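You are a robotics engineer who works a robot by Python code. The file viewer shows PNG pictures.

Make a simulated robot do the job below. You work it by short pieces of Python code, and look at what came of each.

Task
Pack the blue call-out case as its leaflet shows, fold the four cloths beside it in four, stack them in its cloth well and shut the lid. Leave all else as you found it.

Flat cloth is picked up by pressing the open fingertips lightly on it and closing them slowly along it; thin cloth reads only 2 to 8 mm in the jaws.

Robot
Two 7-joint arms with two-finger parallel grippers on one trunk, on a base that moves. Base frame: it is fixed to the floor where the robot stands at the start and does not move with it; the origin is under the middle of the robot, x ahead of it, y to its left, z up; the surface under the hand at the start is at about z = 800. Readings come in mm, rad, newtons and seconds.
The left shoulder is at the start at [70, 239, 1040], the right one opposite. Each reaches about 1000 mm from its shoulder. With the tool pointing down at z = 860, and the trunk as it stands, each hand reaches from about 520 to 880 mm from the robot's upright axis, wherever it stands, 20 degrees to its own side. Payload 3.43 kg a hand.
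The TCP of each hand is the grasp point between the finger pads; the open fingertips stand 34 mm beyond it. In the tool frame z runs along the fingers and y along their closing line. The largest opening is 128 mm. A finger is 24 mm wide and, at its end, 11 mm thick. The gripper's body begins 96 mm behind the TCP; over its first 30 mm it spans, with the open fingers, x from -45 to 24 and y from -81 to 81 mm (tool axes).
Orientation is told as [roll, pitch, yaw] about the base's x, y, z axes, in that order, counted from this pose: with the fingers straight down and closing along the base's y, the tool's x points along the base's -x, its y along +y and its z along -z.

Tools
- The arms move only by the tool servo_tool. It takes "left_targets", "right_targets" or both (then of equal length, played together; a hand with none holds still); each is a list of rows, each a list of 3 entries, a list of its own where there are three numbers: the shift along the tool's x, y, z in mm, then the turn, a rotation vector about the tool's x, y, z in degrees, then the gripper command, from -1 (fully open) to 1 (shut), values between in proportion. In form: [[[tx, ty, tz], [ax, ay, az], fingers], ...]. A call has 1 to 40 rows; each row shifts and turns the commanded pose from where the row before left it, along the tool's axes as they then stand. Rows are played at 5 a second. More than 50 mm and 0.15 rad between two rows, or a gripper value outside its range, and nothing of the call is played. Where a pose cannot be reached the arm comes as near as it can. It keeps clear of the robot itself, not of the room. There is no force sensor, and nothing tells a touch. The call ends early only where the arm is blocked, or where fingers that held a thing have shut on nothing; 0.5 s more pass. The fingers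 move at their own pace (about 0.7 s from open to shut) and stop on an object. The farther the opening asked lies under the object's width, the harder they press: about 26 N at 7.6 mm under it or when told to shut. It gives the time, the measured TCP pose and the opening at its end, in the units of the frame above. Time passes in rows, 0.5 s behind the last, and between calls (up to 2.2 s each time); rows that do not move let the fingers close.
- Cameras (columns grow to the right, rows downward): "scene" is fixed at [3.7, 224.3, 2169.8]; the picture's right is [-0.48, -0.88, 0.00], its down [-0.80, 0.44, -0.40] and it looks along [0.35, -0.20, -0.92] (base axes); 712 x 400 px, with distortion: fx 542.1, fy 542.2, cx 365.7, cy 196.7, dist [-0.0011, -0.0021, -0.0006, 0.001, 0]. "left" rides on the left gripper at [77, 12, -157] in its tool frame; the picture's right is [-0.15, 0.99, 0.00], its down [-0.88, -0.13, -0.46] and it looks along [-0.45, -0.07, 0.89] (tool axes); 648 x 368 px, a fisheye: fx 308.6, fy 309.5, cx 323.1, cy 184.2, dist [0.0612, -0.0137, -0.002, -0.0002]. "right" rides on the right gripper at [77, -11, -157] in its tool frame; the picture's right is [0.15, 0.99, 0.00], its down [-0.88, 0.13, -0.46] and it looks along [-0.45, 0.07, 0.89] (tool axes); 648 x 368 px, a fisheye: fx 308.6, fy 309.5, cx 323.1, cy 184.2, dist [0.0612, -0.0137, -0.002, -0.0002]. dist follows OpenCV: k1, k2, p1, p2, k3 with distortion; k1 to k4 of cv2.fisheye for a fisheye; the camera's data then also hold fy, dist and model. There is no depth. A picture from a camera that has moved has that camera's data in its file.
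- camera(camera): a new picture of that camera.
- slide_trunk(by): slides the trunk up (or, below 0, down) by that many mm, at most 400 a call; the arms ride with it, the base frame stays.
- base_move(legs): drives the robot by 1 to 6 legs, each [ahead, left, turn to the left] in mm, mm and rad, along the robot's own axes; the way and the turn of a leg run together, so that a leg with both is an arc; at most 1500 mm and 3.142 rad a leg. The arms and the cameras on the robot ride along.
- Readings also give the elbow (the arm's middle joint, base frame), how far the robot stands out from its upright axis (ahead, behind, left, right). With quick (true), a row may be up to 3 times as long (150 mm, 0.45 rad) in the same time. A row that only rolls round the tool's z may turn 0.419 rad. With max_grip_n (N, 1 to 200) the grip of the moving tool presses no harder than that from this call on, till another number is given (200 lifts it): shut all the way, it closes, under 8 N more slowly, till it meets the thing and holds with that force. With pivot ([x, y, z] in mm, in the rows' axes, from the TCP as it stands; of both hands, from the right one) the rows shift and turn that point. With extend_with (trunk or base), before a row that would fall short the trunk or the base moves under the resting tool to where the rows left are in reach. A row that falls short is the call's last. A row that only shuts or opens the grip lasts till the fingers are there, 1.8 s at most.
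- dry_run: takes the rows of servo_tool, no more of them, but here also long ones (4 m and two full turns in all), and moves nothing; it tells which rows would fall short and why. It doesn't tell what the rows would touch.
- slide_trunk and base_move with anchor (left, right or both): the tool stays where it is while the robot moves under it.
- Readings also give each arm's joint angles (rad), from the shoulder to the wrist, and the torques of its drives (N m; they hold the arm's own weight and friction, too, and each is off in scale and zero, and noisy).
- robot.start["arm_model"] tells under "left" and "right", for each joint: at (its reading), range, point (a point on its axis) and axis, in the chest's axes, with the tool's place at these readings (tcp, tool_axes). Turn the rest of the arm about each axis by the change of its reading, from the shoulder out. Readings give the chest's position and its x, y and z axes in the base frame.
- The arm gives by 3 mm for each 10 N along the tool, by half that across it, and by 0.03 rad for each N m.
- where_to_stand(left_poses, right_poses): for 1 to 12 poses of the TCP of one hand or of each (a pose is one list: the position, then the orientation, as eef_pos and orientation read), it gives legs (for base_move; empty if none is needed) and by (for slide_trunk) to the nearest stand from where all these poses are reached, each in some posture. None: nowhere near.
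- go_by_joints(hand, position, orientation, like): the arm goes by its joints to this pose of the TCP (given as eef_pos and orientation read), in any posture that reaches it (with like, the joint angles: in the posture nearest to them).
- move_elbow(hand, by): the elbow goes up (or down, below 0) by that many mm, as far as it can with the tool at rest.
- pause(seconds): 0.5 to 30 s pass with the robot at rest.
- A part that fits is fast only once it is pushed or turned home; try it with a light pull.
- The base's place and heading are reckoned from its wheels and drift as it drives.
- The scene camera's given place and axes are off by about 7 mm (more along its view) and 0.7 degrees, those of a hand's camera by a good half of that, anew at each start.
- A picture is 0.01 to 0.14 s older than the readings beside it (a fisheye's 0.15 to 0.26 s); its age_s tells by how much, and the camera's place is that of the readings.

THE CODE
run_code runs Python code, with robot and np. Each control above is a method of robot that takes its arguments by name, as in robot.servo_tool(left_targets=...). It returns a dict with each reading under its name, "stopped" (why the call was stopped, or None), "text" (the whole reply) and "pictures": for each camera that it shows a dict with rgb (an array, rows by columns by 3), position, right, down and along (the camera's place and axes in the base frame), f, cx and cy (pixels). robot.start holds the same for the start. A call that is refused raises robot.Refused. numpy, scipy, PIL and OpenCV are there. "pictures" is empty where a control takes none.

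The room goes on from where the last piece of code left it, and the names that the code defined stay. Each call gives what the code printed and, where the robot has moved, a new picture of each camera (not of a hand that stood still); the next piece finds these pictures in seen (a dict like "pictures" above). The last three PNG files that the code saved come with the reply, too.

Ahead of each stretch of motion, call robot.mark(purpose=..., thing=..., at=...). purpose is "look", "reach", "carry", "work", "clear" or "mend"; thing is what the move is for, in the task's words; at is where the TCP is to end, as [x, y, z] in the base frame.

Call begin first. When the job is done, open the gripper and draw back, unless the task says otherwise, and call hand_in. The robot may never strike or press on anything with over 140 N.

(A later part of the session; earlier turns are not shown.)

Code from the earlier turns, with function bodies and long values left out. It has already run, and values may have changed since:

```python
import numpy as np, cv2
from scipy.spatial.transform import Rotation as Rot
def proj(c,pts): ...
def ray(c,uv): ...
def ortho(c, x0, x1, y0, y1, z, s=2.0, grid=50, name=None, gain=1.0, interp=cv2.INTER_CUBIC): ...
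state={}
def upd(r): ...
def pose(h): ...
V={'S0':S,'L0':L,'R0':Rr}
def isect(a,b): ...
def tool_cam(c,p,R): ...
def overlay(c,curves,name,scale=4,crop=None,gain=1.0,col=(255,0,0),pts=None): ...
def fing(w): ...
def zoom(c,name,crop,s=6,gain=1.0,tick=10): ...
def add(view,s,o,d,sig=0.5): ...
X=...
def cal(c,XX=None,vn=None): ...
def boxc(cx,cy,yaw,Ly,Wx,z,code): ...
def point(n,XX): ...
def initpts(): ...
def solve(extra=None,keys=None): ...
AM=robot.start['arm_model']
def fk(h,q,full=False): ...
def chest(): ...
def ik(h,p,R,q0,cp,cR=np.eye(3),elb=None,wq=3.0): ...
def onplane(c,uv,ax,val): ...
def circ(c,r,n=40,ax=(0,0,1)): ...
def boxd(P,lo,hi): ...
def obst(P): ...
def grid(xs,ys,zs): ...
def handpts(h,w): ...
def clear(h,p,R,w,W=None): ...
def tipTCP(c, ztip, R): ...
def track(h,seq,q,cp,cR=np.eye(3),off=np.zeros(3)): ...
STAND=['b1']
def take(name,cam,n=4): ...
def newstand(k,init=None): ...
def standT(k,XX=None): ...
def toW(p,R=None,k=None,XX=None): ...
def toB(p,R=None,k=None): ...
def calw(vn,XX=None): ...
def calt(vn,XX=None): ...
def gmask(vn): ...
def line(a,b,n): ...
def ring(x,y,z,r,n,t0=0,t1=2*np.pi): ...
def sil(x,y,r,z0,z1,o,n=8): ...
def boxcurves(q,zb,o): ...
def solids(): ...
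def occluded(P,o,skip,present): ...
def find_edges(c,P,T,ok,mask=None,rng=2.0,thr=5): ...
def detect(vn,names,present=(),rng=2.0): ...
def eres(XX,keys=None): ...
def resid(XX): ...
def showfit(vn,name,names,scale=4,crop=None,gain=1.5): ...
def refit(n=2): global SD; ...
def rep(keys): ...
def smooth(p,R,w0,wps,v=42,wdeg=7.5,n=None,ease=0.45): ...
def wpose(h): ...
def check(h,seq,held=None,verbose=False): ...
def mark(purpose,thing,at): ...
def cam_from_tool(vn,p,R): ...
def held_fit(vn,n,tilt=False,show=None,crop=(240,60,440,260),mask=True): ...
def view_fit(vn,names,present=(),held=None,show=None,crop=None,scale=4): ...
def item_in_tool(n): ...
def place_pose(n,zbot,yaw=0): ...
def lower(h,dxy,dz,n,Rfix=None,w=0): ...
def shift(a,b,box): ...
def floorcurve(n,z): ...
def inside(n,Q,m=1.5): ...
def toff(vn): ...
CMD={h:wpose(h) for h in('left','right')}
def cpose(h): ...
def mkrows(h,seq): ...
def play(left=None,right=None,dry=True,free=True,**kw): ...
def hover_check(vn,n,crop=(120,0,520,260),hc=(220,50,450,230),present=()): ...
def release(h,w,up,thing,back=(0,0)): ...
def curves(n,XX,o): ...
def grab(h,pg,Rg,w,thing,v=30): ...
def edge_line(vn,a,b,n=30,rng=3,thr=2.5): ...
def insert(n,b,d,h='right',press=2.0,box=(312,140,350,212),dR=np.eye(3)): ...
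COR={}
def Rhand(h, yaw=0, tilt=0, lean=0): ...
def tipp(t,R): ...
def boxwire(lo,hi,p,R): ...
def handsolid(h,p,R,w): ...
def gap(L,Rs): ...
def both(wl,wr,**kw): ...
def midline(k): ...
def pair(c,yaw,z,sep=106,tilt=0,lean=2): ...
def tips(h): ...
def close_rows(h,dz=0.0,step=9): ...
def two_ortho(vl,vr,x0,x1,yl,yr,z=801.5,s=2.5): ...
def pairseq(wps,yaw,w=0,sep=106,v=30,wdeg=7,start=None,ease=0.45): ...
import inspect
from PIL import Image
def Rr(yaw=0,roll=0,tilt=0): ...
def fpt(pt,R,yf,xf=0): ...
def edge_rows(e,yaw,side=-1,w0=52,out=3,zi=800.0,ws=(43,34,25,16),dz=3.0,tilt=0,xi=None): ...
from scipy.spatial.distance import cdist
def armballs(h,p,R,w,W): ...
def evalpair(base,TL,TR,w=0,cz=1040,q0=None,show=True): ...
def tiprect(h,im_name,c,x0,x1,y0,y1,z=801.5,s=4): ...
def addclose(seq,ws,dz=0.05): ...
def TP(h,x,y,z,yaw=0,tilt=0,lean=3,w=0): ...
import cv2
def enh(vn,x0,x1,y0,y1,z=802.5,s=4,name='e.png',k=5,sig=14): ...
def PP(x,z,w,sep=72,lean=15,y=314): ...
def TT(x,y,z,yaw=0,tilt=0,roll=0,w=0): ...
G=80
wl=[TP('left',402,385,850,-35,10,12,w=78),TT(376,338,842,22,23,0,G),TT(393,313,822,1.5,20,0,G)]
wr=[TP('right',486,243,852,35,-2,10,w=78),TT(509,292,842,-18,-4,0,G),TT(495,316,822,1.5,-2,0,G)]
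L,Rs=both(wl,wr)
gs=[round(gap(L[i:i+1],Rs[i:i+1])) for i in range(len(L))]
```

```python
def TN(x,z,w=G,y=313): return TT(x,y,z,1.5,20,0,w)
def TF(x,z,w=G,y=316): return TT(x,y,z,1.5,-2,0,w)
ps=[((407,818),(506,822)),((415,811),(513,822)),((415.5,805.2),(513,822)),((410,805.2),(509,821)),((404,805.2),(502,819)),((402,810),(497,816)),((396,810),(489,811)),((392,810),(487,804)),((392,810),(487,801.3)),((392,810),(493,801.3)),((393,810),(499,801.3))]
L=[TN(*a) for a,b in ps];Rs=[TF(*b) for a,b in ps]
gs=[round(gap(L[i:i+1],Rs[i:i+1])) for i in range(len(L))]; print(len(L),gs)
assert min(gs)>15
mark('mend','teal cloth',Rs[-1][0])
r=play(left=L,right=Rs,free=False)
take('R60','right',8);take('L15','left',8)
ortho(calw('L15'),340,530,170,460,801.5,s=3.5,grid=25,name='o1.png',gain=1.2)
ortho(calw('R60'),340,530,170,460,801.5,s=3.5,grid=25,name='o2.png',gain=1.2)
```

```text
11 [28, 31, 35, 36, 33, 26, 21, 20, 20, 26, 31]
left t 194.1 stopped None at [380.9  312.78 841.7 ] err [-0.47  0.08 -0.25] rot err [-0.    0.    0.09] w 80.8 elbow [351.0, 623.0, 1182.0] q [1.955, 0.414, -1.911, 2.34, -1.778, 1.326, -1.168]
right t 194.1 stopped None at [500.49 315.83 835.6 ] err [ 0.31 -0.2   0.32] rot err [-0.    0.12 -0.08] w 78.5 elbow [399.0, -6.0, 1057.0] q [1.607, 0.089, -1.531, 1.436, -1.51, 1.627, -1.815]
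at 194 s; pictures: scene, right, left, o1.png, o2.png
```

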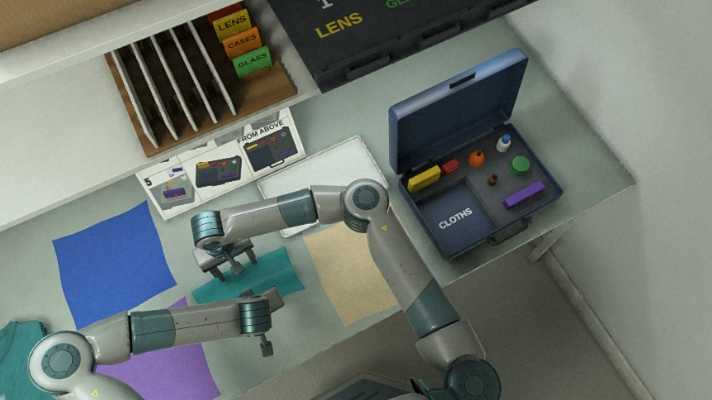

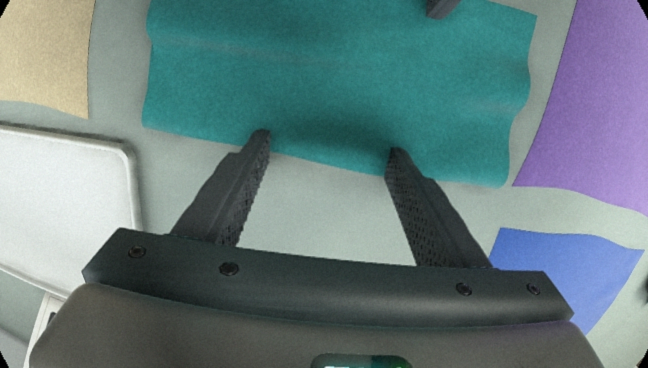

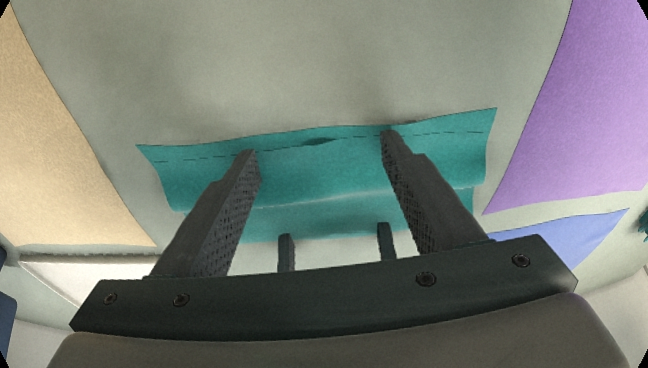

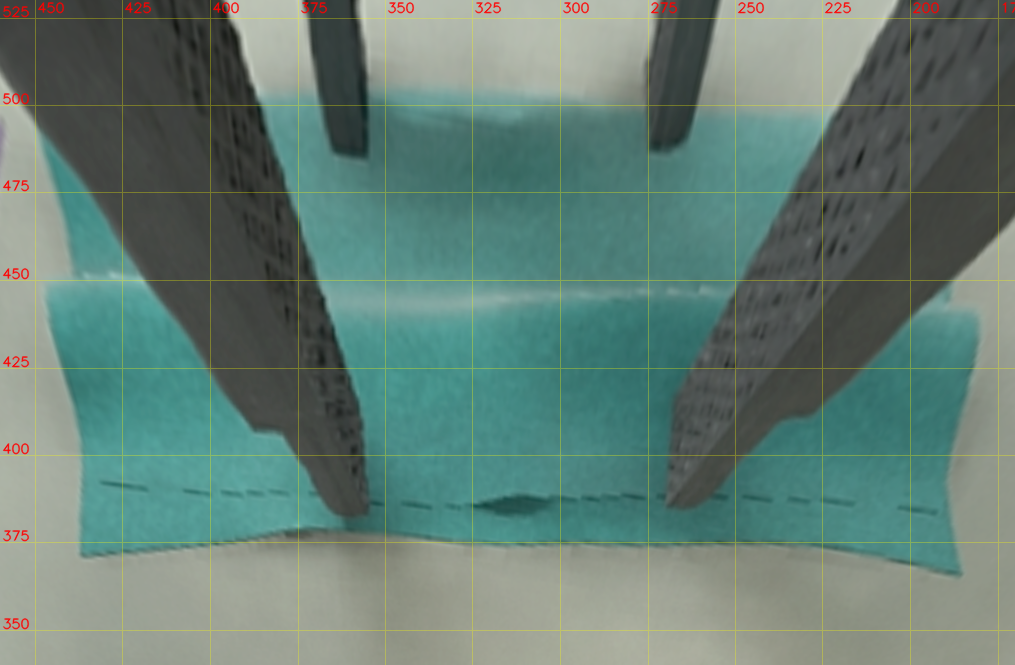

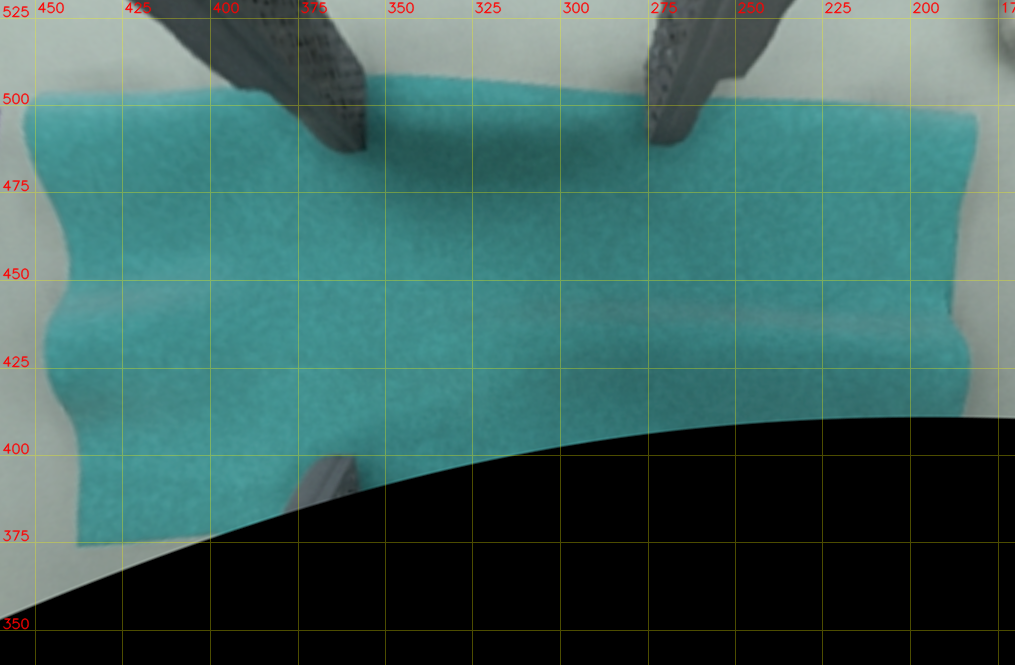

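```python
L=[TN(391.8,806),TN(391.6,804.0)];Rs=[TF(498,800.6),TF(498,800.0)]
for i,w in enumerate((72,64,56,48,40,32,24,16)):
    L.append(TN(391.6+0.2*(-1)**i,803.8-0.1*i,w)); Rs.append(TF(498+0.2*(-1)**i,799.8-0.1*i,w))
mark('work','teal cloth',Rs[-1][0])
r=play(left=L,right=Rs,free=False)
take('R61','right',8);take('L16','left',8)
zoom(V['L16'],'z1.png',(150,40,500,280),s=3,gain=1.3);zoom(V['R61'],'z2.png',(150,0,500,240),s=3,gain=1.3)
```

```text
left t 197.9 stopped None at [379.4  312.67 837.  ] err [-0.37 -0.02  1.95] rot err [ 0.   -0.17  0.09] w 15.4 elbow [353.0, 622.0, 1178.0] q [1.943, 0.412, -1.915, 2.346, -1.798, 1.33, -1.157]
right t 197.9 stopped None at [498.29 315.42 836.1 ] err [-0.69 -0.61  3.02] rot err [0.11 0.12 0.03] w 17.7 elbow [399.0, -7.0, 1057.0] q [1.606, 0.091, -1.529, 1.442, -1.508, 1.627, -1.812]
at 198 s; pictures: scene, right, left, z1.png, z2.png
```

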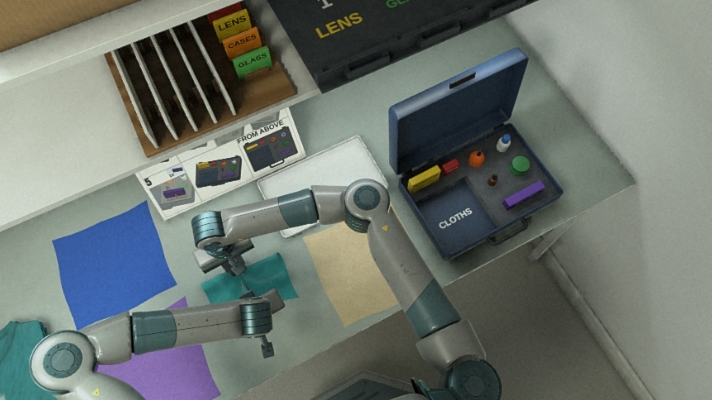

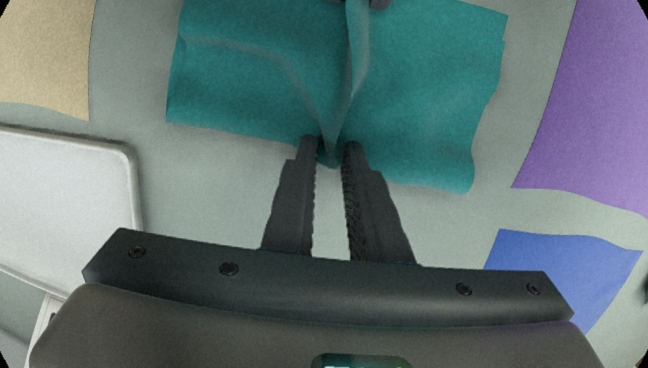

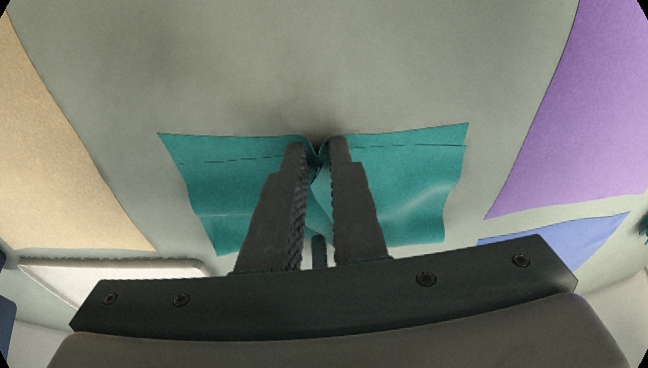

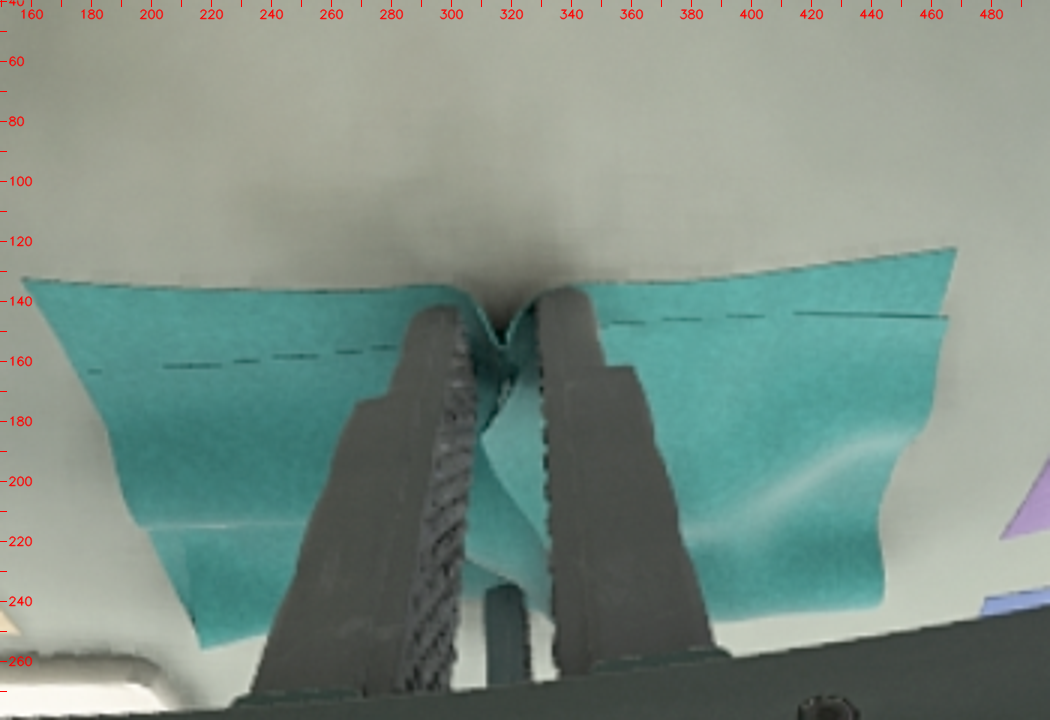

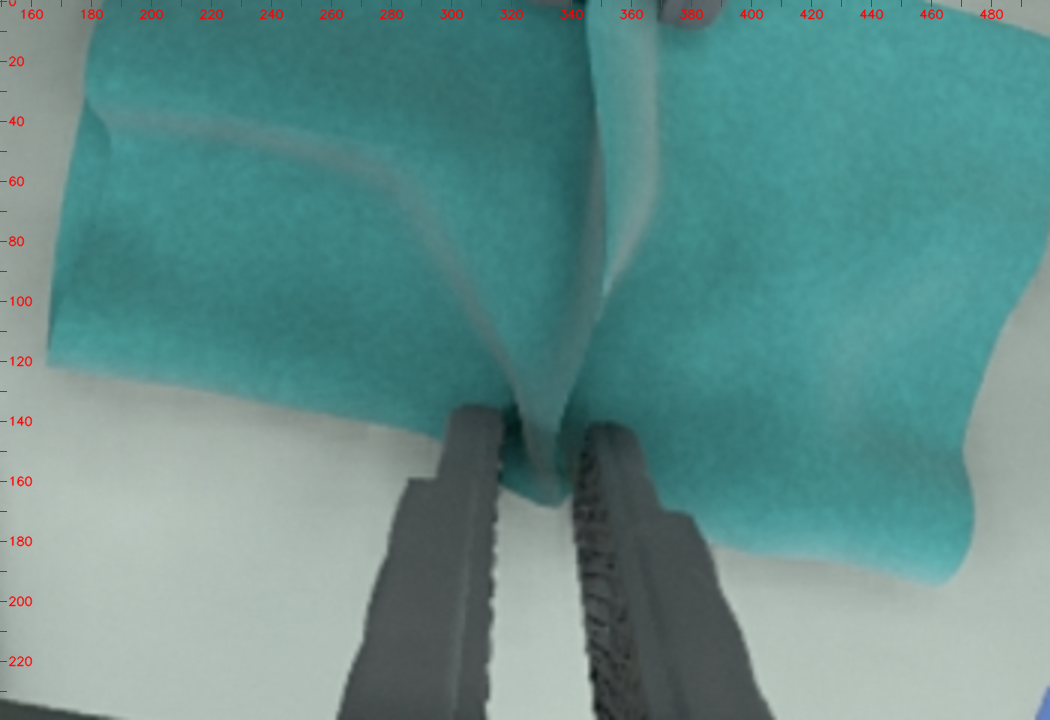

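```python
ortho(calw('L16'),340,530,170,460,801.5,s=3.5,grid=25,name='o1.png',gain=1.2)
ortho(calw('R61'),340,530,170,460,801.5,s=3.5,grid=25,name='o2.png',gain=1.2)
c=calw('L16')
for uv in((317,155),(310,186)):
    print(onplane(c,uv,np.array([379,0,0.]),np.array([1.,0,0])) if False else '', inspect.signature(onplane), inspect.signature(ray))
```

```text
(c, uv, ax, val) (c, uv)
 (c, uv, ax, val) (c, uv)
at 198 s; pictures: o1.png, o2.png
```

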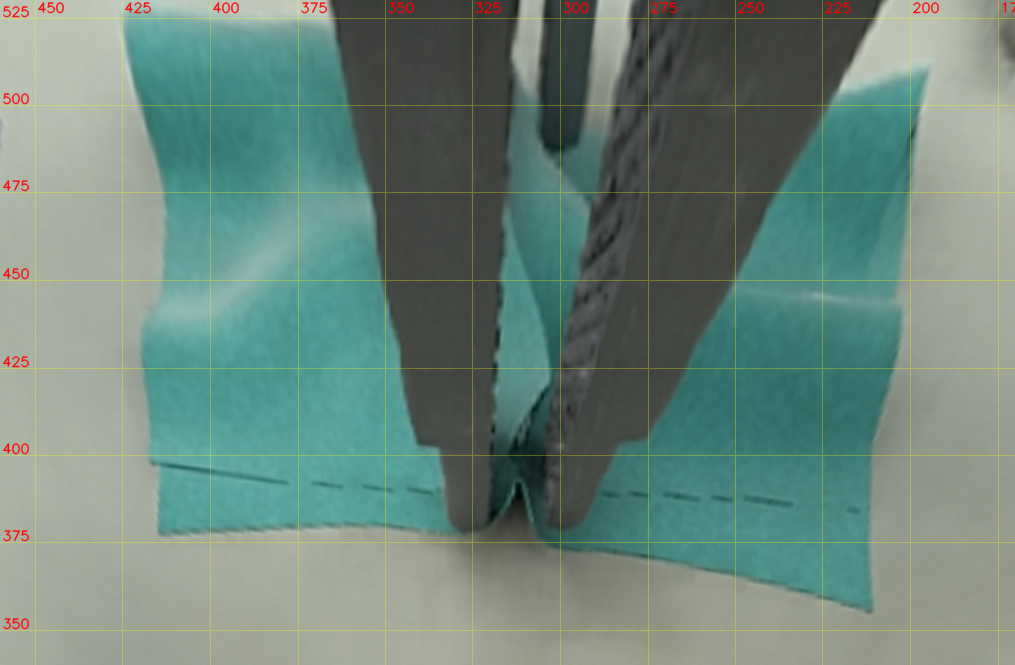

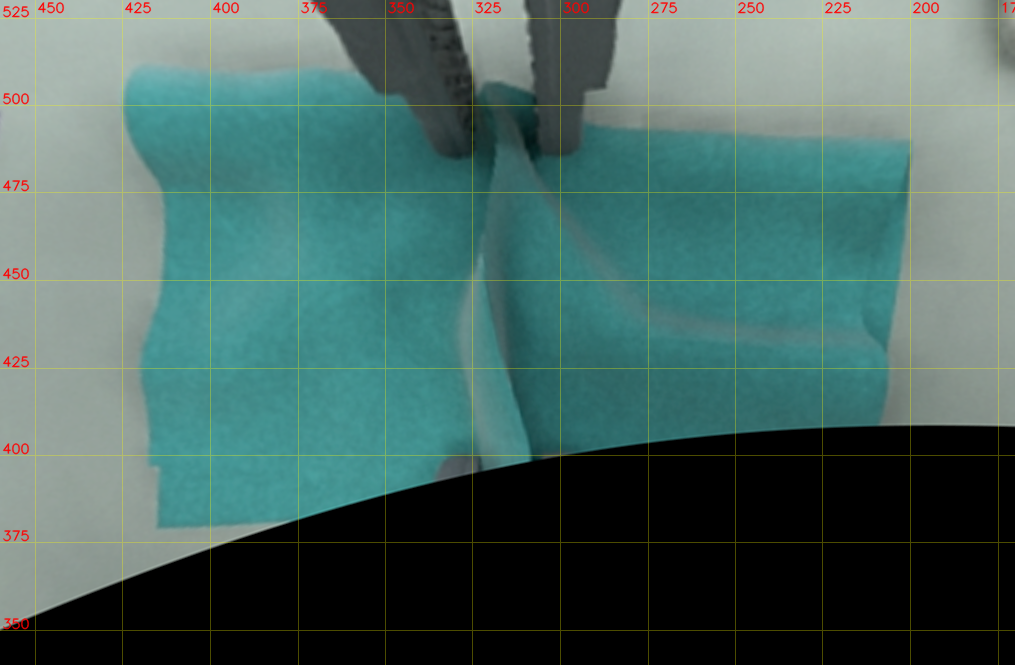

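```python
def Rz(a): return Rot.from_euler('z',a,degrees=True).as_matrix()
def tandem(c,z,yaw=0,roll=0,d=106,tn=20,tf=-2,w=0):
    u=np.array([np.cos(np.radians(yaw)),np.sin(np.radians(yaw))])
    Rn=Rr(yaw,roll,tn);Rf=Rr(yaw,roll,tf); up=Rz(yaw)@Rot.from_euler('x',roll,degrees=True).as_matrix()@np.array([0,0,1.])
    return (tipp(np.r_[np.asarray(c)-u*d/2,z]+up*3.5,Rn),Rn,w),(tipp(np.r_[np.asarray(c)+u*d/2,z],Rf),Rf,w)
def evalstand(base,hd,poses,cz=1040):
    cp=np.array([base[0]+3,base[1],cz]); cR=Rz(hd); worst=0; g=1e9; cl={}; mg=9; qs={h:np.array(state[h+'_joint angles']) for h in('left','right')}
    for TL,TR in poses:
        S=[]
        for h,T in(('left',TL),('right',TR)):
            for it in range(2): qs[h],e,W=ik(h,T[0],T[1],qs[h],cp,cR,wq=1.0)
            worst=max(worst,e); rg=np.array(AM[h]['range']); mg=min(mg,(qs[h]-rg[:,0]).min(),(rg[:,1]-qs[h]).min())
            S.append(armballs(h,T[0],T[1],0,W))
            for k,v in clear(h,T[0],T[1],8,W).items(): cl[k]=min(cl.get(k,999),v)
        g=min(g,(cdist(S[0][0],S[1][0])-S[0][1][:,None]-S[1][1][None]).min())
    return round(worst,1),round(mg,2),round(g),{k:cl[k] for k in('lid','shelf','wall','rim')}
PM=[tandem((354,-175),990),tandem((354,-190),925),tandem((354,-305),822,0,15)]
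PPl=[tandem((354,-335),990,0,-5),tandem((354,-320),925,0,-5),tandem((354,-208),822,0,-20)]
for nm,ps in(('-y',PM),('+y',PPl)):
    for base,hd in[((-100,240),-30),((-100,240),-45),((-100,240),-55),((-100,150),-30),((-100,150),-42),((-100,50),-20),((-100,50),-33),((-150,-100),0),((-150,-150),0),((-150,-50),-12)]:
        print(nm,base,hd,evalstand(base,hd,ps))
```

```text
-y (-100, 240) -30 (np.float64(70.0), np.float64(0.02), -61, {'lid': 65, 'shelf': 93, 'wall': 326, 'rim': 13})
-y (-100, 240) -45 (np.float64(39.2), np.float64(0.02), -62, {'lid': 65, 'shelf': 93, 'wall': 327, 'rim': 13})
-y (-100, 240) -55 (np.float64(61.1), np.float64(0.02), -76, {'lid': 65, 'shelf': 92, 'wall': 327, 'rim': 13})
-y (-100, 150) -30 (np.float64(13.5), np.float64(0.02), -49, {'lid': 65, 'shelf': 93, 'wall': 249, 'rim': 13})
-y (-100, 150) -42 (np.float64(0.0), np.float64(0.04), -74, {'lid': 65, 'shelf': 93, 'wall': 298, 'rim': 13})
-y (-100, 50) -20 (np.float64(3.9), np.float64(0.02), 15, {'lid': 65, 'shelf': 93, 'wall': 142, 'rim': 13})
-y (-100, 50) -33 (np.float64(0.0), np.float64(0.14), -9, {'lid': 65, 'shelf': 93, 'wall': 180, 'rim': 13})
-y (-150, -100) 0 (np.float64(0.0), np.float64(0.02), 32, {'lid': 65, 'shelf': 93, 'wall': 44, 'rim': 13})
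-y (-150, -150) 0 (np.float64(0.0), np.float64(0.09), 32, {'lid': 65, 'shelf': 93, 'wall': 26, 'rim': 13})
-y (-150, -50) -12 (np.float64(0.0), np.float64(0.08), 32, {'lid': 65, 'shelf': 93, 'wall': 89, 'rim': 13})
+y (-100, 240) -30 (np.float64(40.0), np.float64(0.02), -79, {'lid': 64, 'shelf': 93, 'wall': 348, 'rim': 3})
+y (-100, 240) -45 (np.float64(35.2), np.float64(0.02), -69, {'lid': 64, 'shelf': 93, 'wall': 361, 'rim': 3})
+y (-100, 240) -55 (np.float64(57.3), np.float64(0.02), -69, {'lid': 64, 'shelf': 87, 'wall': 361, 'rim': 3})
+y (-100, 150) -30 (np.float64(0.0), np.float64(0.08), -38, {'lid': 64, 'shelf': 93, 'wall': 273, 'rim': 3})
+y (-100, 150) -42 (np.float64(0.0), np.float64(0.06), -61, {'lid': 64, 'shelf': 82, 'wall': 322, 'rim': 3})
+y (-100, 50) -20 (np.float64(0.0), np.float64(0.05), -6, {'lid': 64, 'shelf': 93, 'wall': 178, 'rim': 3})
+y (-100, 50) -33 (np.float64(0.0), np.float64(0.09), -13, {'lid': 64, 'shelf': 71, 'wall': 215, 'rim': 3})
+y (-150, -100) 0 (np.float64(0.0), np.float64(0.04), 32, {'lid': 64, 'shelf': 93, 'wall': 103, 'rim': 3})
+y (-150, -150) 0 (np.float64(0.0), np.float64(0.06), 32, {'lid': 64, 'shelf': 93, 'wall': 89, 'rim': 3})
+y (-150, -50) -12 (np.float64(0.0), np.float64(0.06), 13, {'lid': 64, 'shelf': 93, 'wall': 139, 'rim': 3})
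at 198 s; pictures: none, as the robot has not moved
```

```python
L=[TN(391.4,803.6,0),TN(391.4,803.6,0)];Rs=[TF(498,800.2,0),TF(498,800.2,0)]
l2=smooth(L[-1][0],L[-1][1],0,[TN(391,825,0),TN(390,900,0),TN(390,988,0)],v=26)
r2=smooth(Rs[-1][0],Rs[-1][1],0,[TF(498.5,821.5,0),TF(499,896.5,0),TF(499,984.5,0)],v=26,n=len(l2))
L+=l2;Rs+=r2
print(len(L),gap(L,Rs)); check('left',L); check('right',Rs)
mark('work','teal cloth',Rs[-1][0])
r=play(left=L,right=Rs)
take('R62','right',4);take('L17','left',4);take('S20','scene')
zoom(V['L17'],'z1.png',(170,0,470,220),s=3.5,gain=1.3);zoom(V['R62'],'z2.png',(170,0,470,220),s=3.5,gain=1.3);zoom(V['S20'],'z3.png',(150,200,330,360),s=5,gain=1.3)
```

```text
11 32.27461230523883
left clear {'lid': 429, 'shelf': 192, 'wall': 996, 'leaf': 269, 'rim': 412} ikerr 0.0 end q [ 2.22  0.47 -1.68  2.18 -1.33  1.45 -1.44] elbow [ 292.  647. 1276.]
right clear {'lid': 139, 'shelf': 41, 'wall': 685, 'leaf': 173, 'rim': 190} ikerr 0.0 end q [ 1.85  0.04 -1.39  1.27 -1.32  1.84 -1.88] elbow [ 385.   15. 1162.]
left t 201.1 stopped None at [ 378.2   312.37 1019.8 ] err [-0.17 -0.33 -0.15] rot err [0.16 0.12 0.15] w 3.1 elbow [286.0, 645.0, 1282.0] q [2.239, 0.471, -1.693, 2.183, -1.323, 1.443, -1.44]
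right t 201.1 stopped None at [ 499.99  315.63 1018.5 ] err [-0.19 -0.4   0.02] rot err [0.11 0.12 0.03] w 2.5 elbow [376.0, 11.0, 1179.0] q [1.895, 0.049, -1.464, 1.271, -1.26, 1.785, -1.894]
at 202 s; pictures: scene, right, left, z1.png, z2.png, z3.png
```

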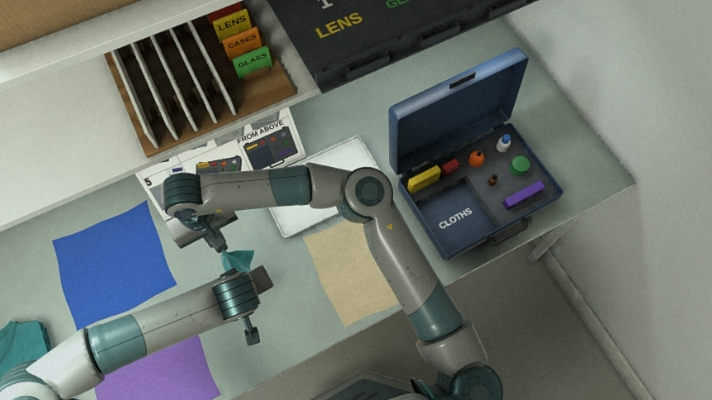

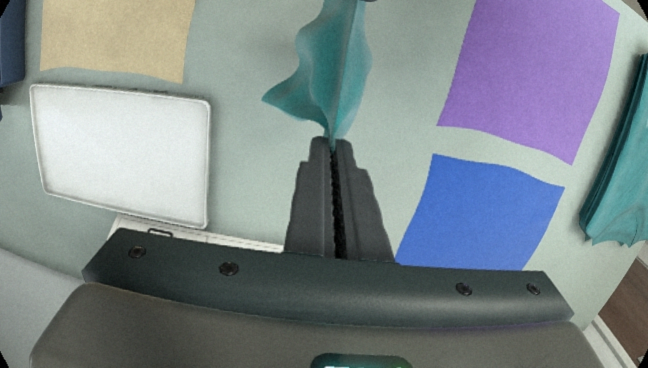

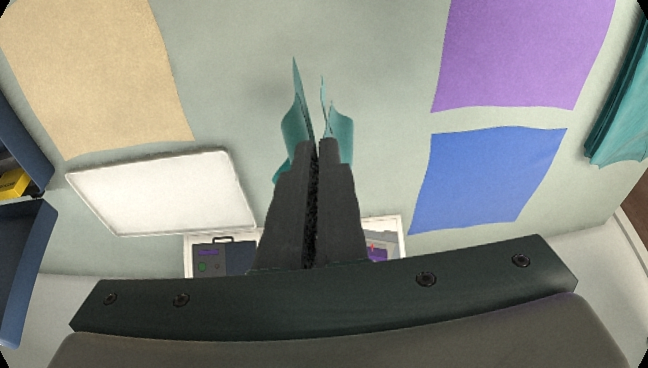

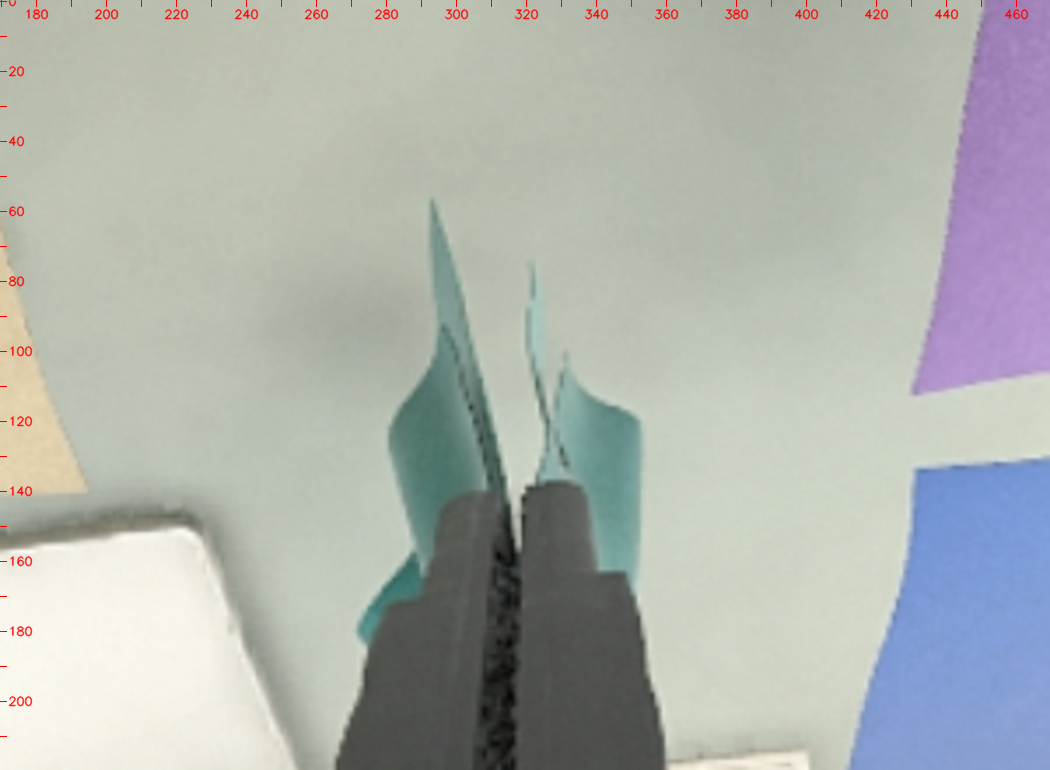

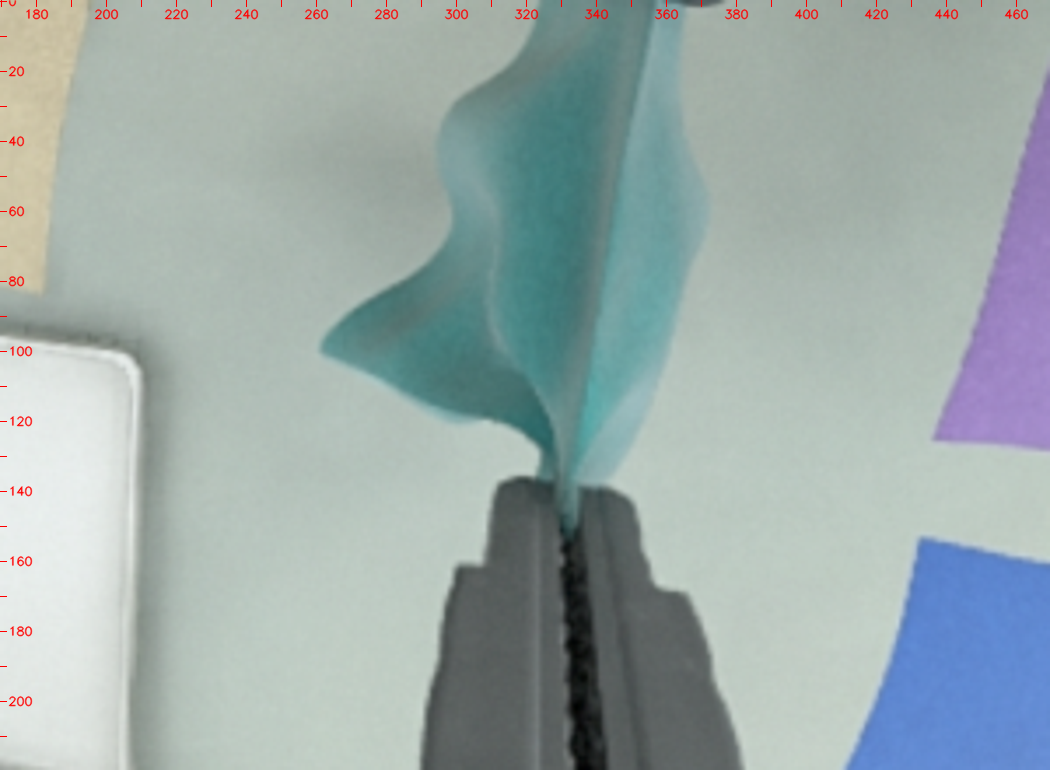

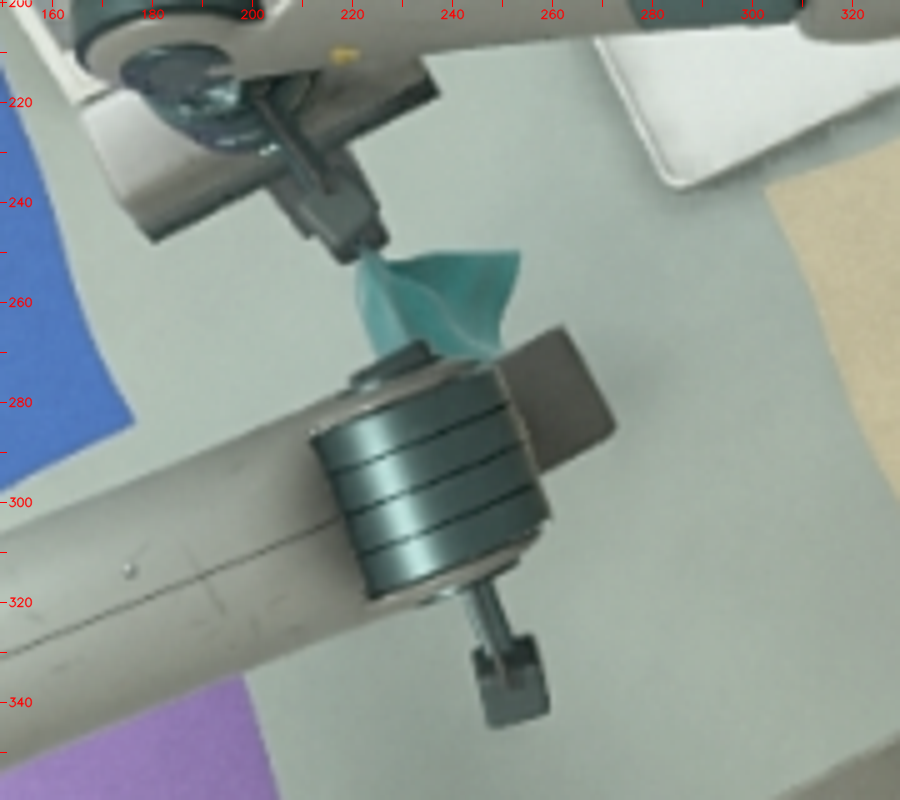

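```python
PPl=[tandem((352,-300),985,0,0),tandem((352,-332),915,0,-6),tandem((352,-230),820,0,-28)]
PM=[tandem((352,-178),985),tandem((352,-178),915,0,5),tandem((352,-277),820,0,22)]
PB=[tandem((380,40),802)]
for base,hd in[((-187,-60),0),((-187,-100),0),((-187,-140),0),((-187,-40),-8),((-187,0),-12),((-160,-60),-6),((-160,-20),-10)]:
    print(base,hd,'+y',evalstand(base,hd,PPl),'\n      -y',evalstand(base,hd,PM),'\n      beige',evalstand(base,hd,PB))
```

```text
(-187, -60) 0 +y (np.float64(0.0), np.float64(0.07), 28, {'lid': 65, 'shelf': 95, 'wall': 124, 'rim': 11}) 
      -y (np.float64(21.6), np.float64(0.02), 32, {'lid': 68, 'shelf': 95, 'wall': 76, 'rim': 11}) 
      beige (np.float64(0.0), np.float64(0.21), 32, {'lid': 101, 'shelf': 158, 'wall': 392, 'rim': 150})
(-187, -100) 0 +y (np.float64(0.0), np.float64(0.08), 32, {'lid': 65, 'shelf': 95, 'wall': 110, 'rim': 11}) 
      -y (np.float64(0.0), np.float64(0.02), 32, {'lid': 68, 'shelf': 95, 'wall': 57, 'rim': 11}) 
      beige (np.float64(0.0), np.float64(0.17), 32, {'lid': 104, 'shelf': 158, 'wall': 352, 'rim': 150})
(-187, -140) 0 +y (np.float64(0.0), np.float64(0.09), 32, {'lid': 65, 'shelf': 95, 'wall': 98, 'rim': 11}) 
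      -y (np.float64(0.0), np.float64(0.06), 32, {'lid': 68, 'shelf': 95, 'wall': 41, 'rim': 11}) 
      beige (np.float64(0.0), np.float64(0.14), 32, {'lid': 109, 'shelf': 158, 'wall': 312, 'rim': 150})
(-187, -40) -8 +y (np.float64(0.0), np.float64(0.1), 17, {'lid': 65, 'shelf': 95, 'wall': 147, 'rim': 11}) 
      -y (np.float64(0.0), np.float64(0.02), 32, {'lid': 68, 'shelf': 95, 'wall': 102, 'rim': 11}) 
      beige (np.float64(0.0), np.float64(0.13), 32, {'lid': 120, 'shelf': 158, 'wall': 405, 'rim': 150})
(-187, 0) -12 +y (np.float64(0.0), np.float64(0.11), 7, {'lid': 65, 'shelf': 95, 'wall': 175, 'rim': 11}) 
      -y (np.float64(0.0), np.float64(0.02), 18, {'lid': 68, 'shelf': 95, 'wall': 134, 'rim': 11}) 
      beige (np.float64(0.0), np.float64(0.13), 32, {'lid': 129, 'shelf': 158, 'wall': 443, 'rim': 150})
(-160, -60) -6 +y (np.float64(0.0), np.float64(0.09), 30, {'lid': 65, 'shelf': 95, 'wall': 121, 'rim': 11}) 
      -y (np.float64(0.0), np.float64(0.02), 32, {'lid': 68, 'shelf': 95, 'wall': 73, 'rim': 11}) 
      beige (np.float64(0.0), np.float64(0.05), 32, {'lid': 101, 'shelf': 158, 'wall': 386, 'rim': 150})
(-160, -20) -10 +y (np.float64(0.0), np.float64(0.09), 18, {'lid': 65, 'shelf': 95, 'wall': 145, 'rim': 11}) 
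      -y (np.float64(0.2), np.float64(0.02), 32, {'lid': 68, 'shelf': 95, 'wall': 103, 'rim': 11}) 
      beige (np.float64(0.0), np.float64(0.06), 32, {'lid': 109, 'shelf': 158, 'wall': 424, 'rim': 150})
at 202 s; pictures: none, as the robot has not moved
```

```python
ims=[]
for vn in('L10','R55'):
    ortho(calw(vn),-1300,400,-900,1300,0,s=0.35,grid=200,name='f_'+vn+'.png',gain=1.2)
```

```text
at 202 s; pictures: f_L10.png, f_R55.png
```

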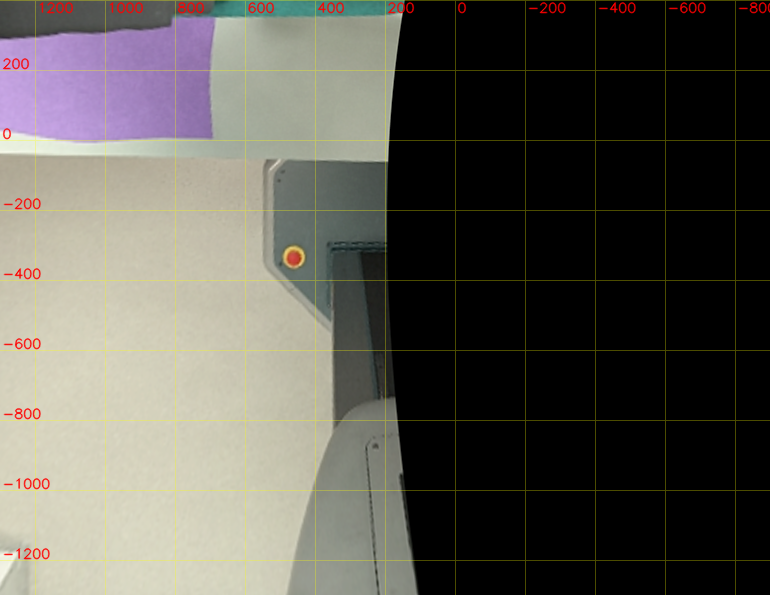

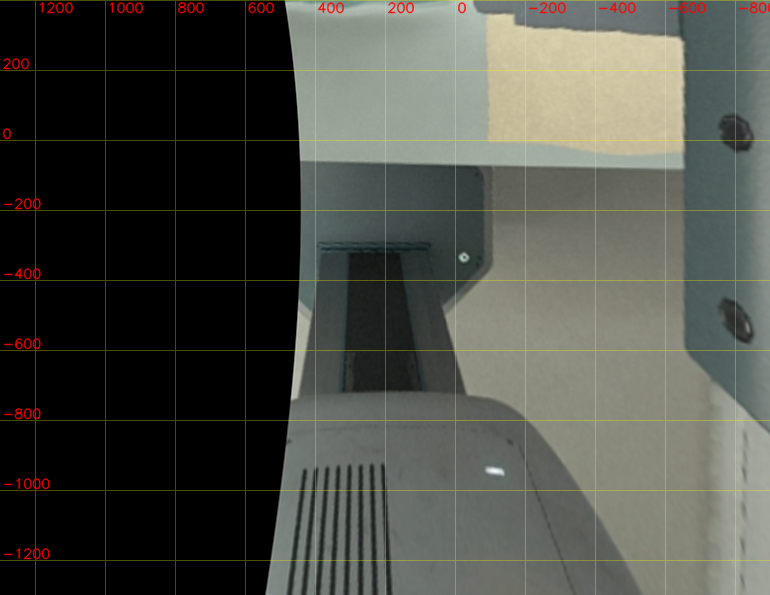

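```python
def drive(leg,name,purpose,thing):
    off={h:(toB(*CMD[h]),pose(h)) for h in('left','right')}
    mark(purpose,thing,wpose('right')[0]+[leg[0],leg[1],0])
    r=upd(robot.base_move(legs=[leg])); print(r['stopped'],r['time_s'],r['robot x, y, heading'],r['chest position'])
    newstand(name,X[STAND[0]].copy())
    for h in('left','right'): CMD[h]=wpose(h); print(h,wpose(h)[0],tips(h),np.degrees(Rot.from_matrix(wpose(h)[1]@off[h][1][1].T).as_rotvec()),state[h+'_width'],state[h+'_joint angles'])
    return r
r=drive([-90,-330,0],'b2','carry','teal cloth')
take('R63','right',4);take('L18','left',4);take('S21','scene')
ortho(calw('R63'),230,530,-420,180,801,s=2,grid=25,name='o1.png',gain=1.2)
ortho(calw('L18'),230,530,-420,180,854,s=2,grid=25,name='o2.png',gain=1.2)
print(X['b1'],X['f.well'],X['cyaw'])
```

```text
None 204.8 [-189.0, -91.1, -0.004] [-186.0, -91.9, 1039.0]
left [ 287.88  -23.68 1019.5 ] [299.44 -23.31 987.53] [-0.   -0.   -0.07] 3.1 [2.239, 0.469, -1.691, 2.185, -1.323, 1.443, -1.436]
right [ 410.27  -20.31 1018.9 ] [409.01 -20.27 984.92] [ 0.    0.   -0.01] 2.5 [1.895, 0.049, -1.464, 1.269, -1.26, 1.787, -1.894]
[-0.03  0.44  0.22] [ 426.44 -335.23] [-0.03]
at 206 s; pictures: scene, right, left, o1.png, o2.png
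```

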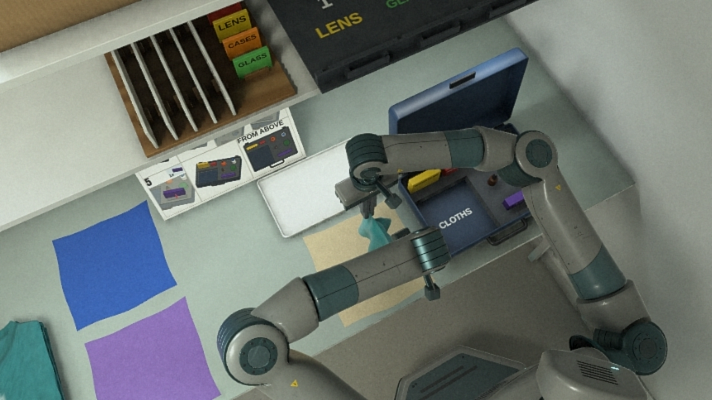

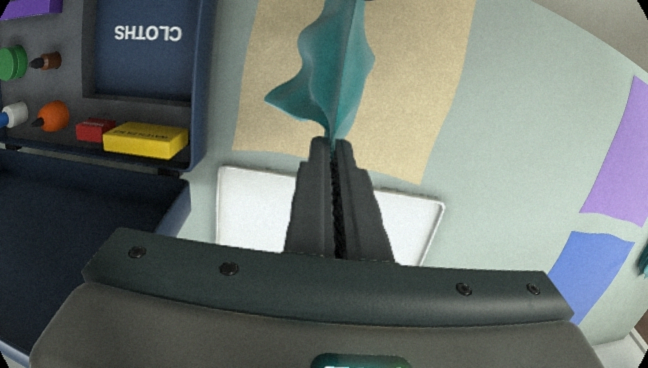

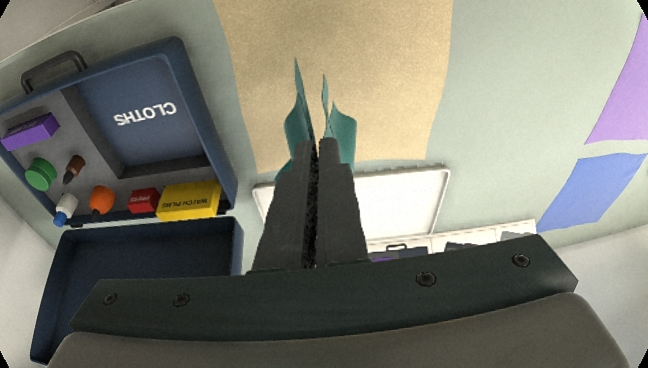

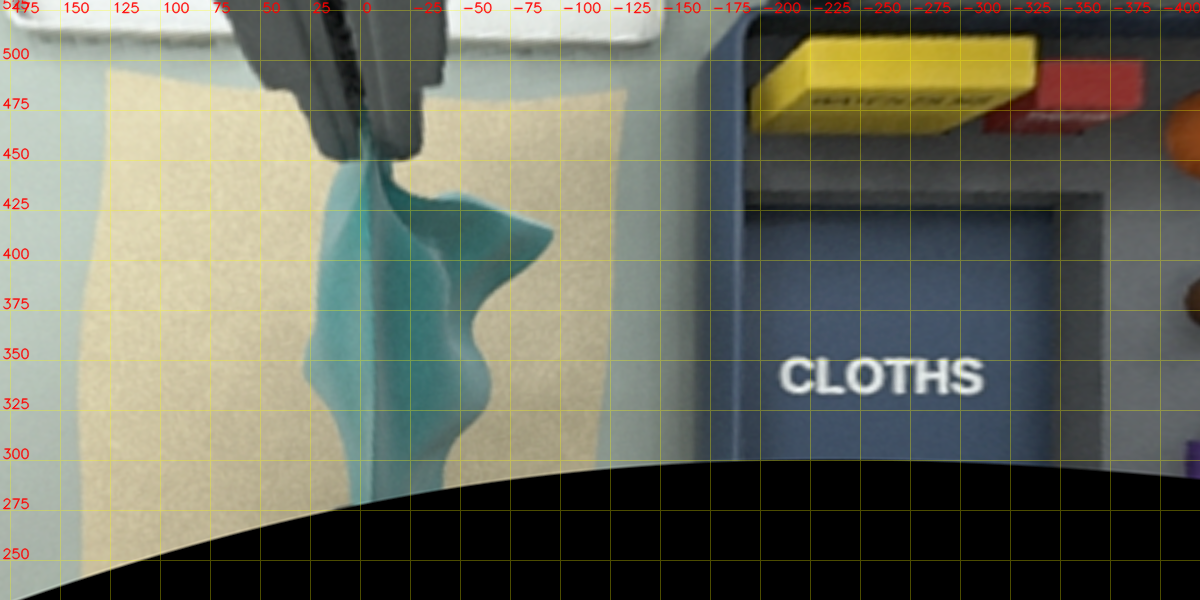

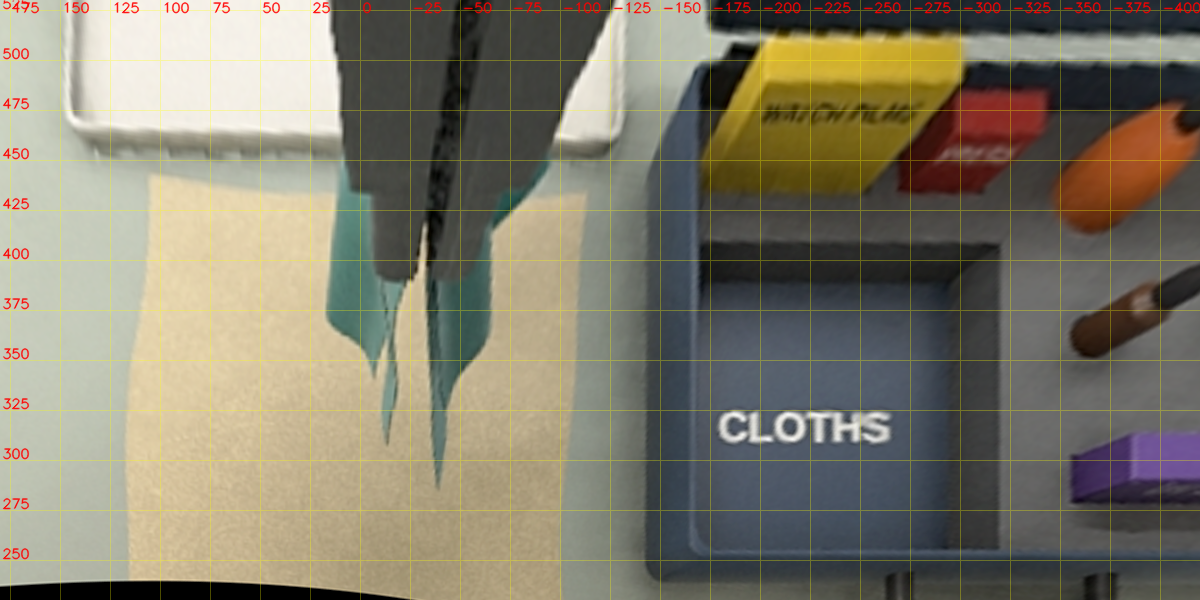

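```python
def patch(vn,P,r=20,s=6,gain=1.2):
    c=calw(vn); xs=P[0]+r-(np.arange(2*r*s)+.5)/s; ys=P[1]+r-(np.arange(2*r*s)+.5)/s
    G_=np.stack(np.meshgrid(xs,ys,indexing='ij'),-1); G_=np.concatenate([G_,np.full(G_.shape[:2]+(1,),P[2])],-1)
    uv=np.asarray(proj(c,G_.reshape(-1,3))).reshape(G_.shape[:2]+(2,)).astype(np.float32)
    o=cv2.remap(np.asarray(V[vn]['rgb'],np.float32),uv[...,0],uv[...,1],cv2.INTER_CUBIC)
    lo,hi=np.percentile(o,1),np.percentile(o,99); o=np.clip((o-lo)/(hi-lo+1e-6)*235+10,0,255).astype(np.uint8).copy()
    m=r*s
    for k in range(-r,r+1,5):
        cv2.line(o,(m+k*s,m-3),(m+k*s,m+3),(255,0,0),1); cv2.line(o,(m-3,m+k*s),(m+3,m+k*s),(255,0,0),1)
    cv2.putText(o,vn,(2,12),0,0.45,(255,0,0),1); cv2.rectangle(o,(0,0),(2*m-1,2*m-1),(0,0,0),1)
    return o
def tiles(items,name='t.png',n=4,**kw):
    ims=[patch(v,np.array(P,float),**kw) for v,P in items]
    while len(ims)%n: ims.append(np.zeros_like(ims[0]))
    Image.fromarray(np.vstack([np.hstack(ims[i:i+n]) for i in range(0,len(ims),n)])).save(name)
LM=[np.r_[COR['beige'][2],801],np.r_[COR['beige'][3],801],np.r_[X['f.well'],835.4],np.r_[COR['purple'][3],801]]
tiles([(v,P) for v in('R63','L18') for P in LM])
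```

```text
at 206 s; pictures: t.png
```

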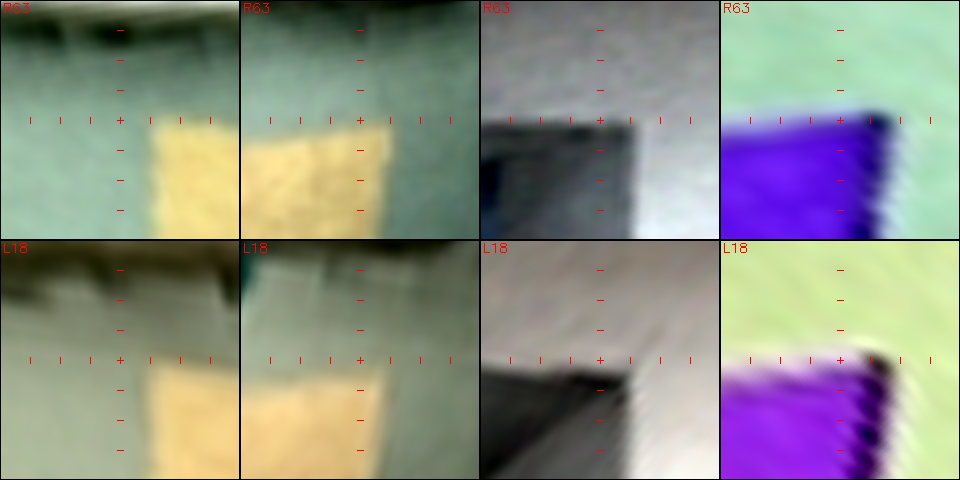

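```python
def fixdrift(dx,dy,dth=0):
    X[STAND[0]]=X[STAND[0]]+[dx,dy,dth]
    for h in('left','right'): CMD[h]=wpose(h)
fixdrift(0.7,5.3)
print(tips('left'),tips('right'))
def tanseq(wps,start,d=109,v=30,w=0,wdeg=7,ease=0.45,yaw=None):
    """wps: (x,y,z,roll[,w]) of the bar between the two pairs of fingertips"""
    f=lambda q:(np.array(q[:3],float),Rot.from_euler('xz',[q[3],q[5] if len(q)>5 else 0],degrees=True).as_matrix(),q[4] if len(q)>4 else w)
    sq=smooth(*f(start),[f(q) for q in wps],v=v,wdeg=wdeg,ease=ease); L=[];Rs=[]
    for p,R,ww in sq:
        e=Rot.from_matrix(R).as_euler('xyz',degrees=True); a,b=tandem(p[:2],p[2],e[2],e[0],d=d,w=ww); L.append(a);Rs.append(b)
    return L,Rs
c0=(tips('left')+tips('right'))/2
L,Rs=tanseq([(352,-150,984,0,0,0.5),(351.5,-245,968,0,0,0),(351.5,-305,945,-2,0,0),(351.5,-326,924,-4,0,0)],(c0[0],c0[1],984.7,0,0,1.5),v=36)
print(len(L),gap(L,Rs)); check('left',L); check('right',Rs)
print(robot.dry_run(left_targets=mkrows('left',L),right_targets=mkrows('right',Rs))['text'][:300])
```

```text
[300.14 -18.01 987.53] [409.71 -14.97 984.92]
11 34.54136730358546
left clear {'lid': 215, 'shelf': 263, 'wall': 368, 'leaf': 442, 'rim': 73} ikerr 0.0 end q [ 2.13 -0.23 -1.7   1.62 -1.39  1.32 -1.29] elbow [ 235.   17. 1251.]
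right clear {'lid': 74, 'shelf': 91, 'wall': 113, 'leaf': 343, 'rim': 101} ikerr 0.0 end q [ 1.81  0.69 -1.51  1.71 -1.36  1.83 -2.09] elbow [ 221. -582. 1124.]
every row is in reach
at 206 s; pictures: scene
```

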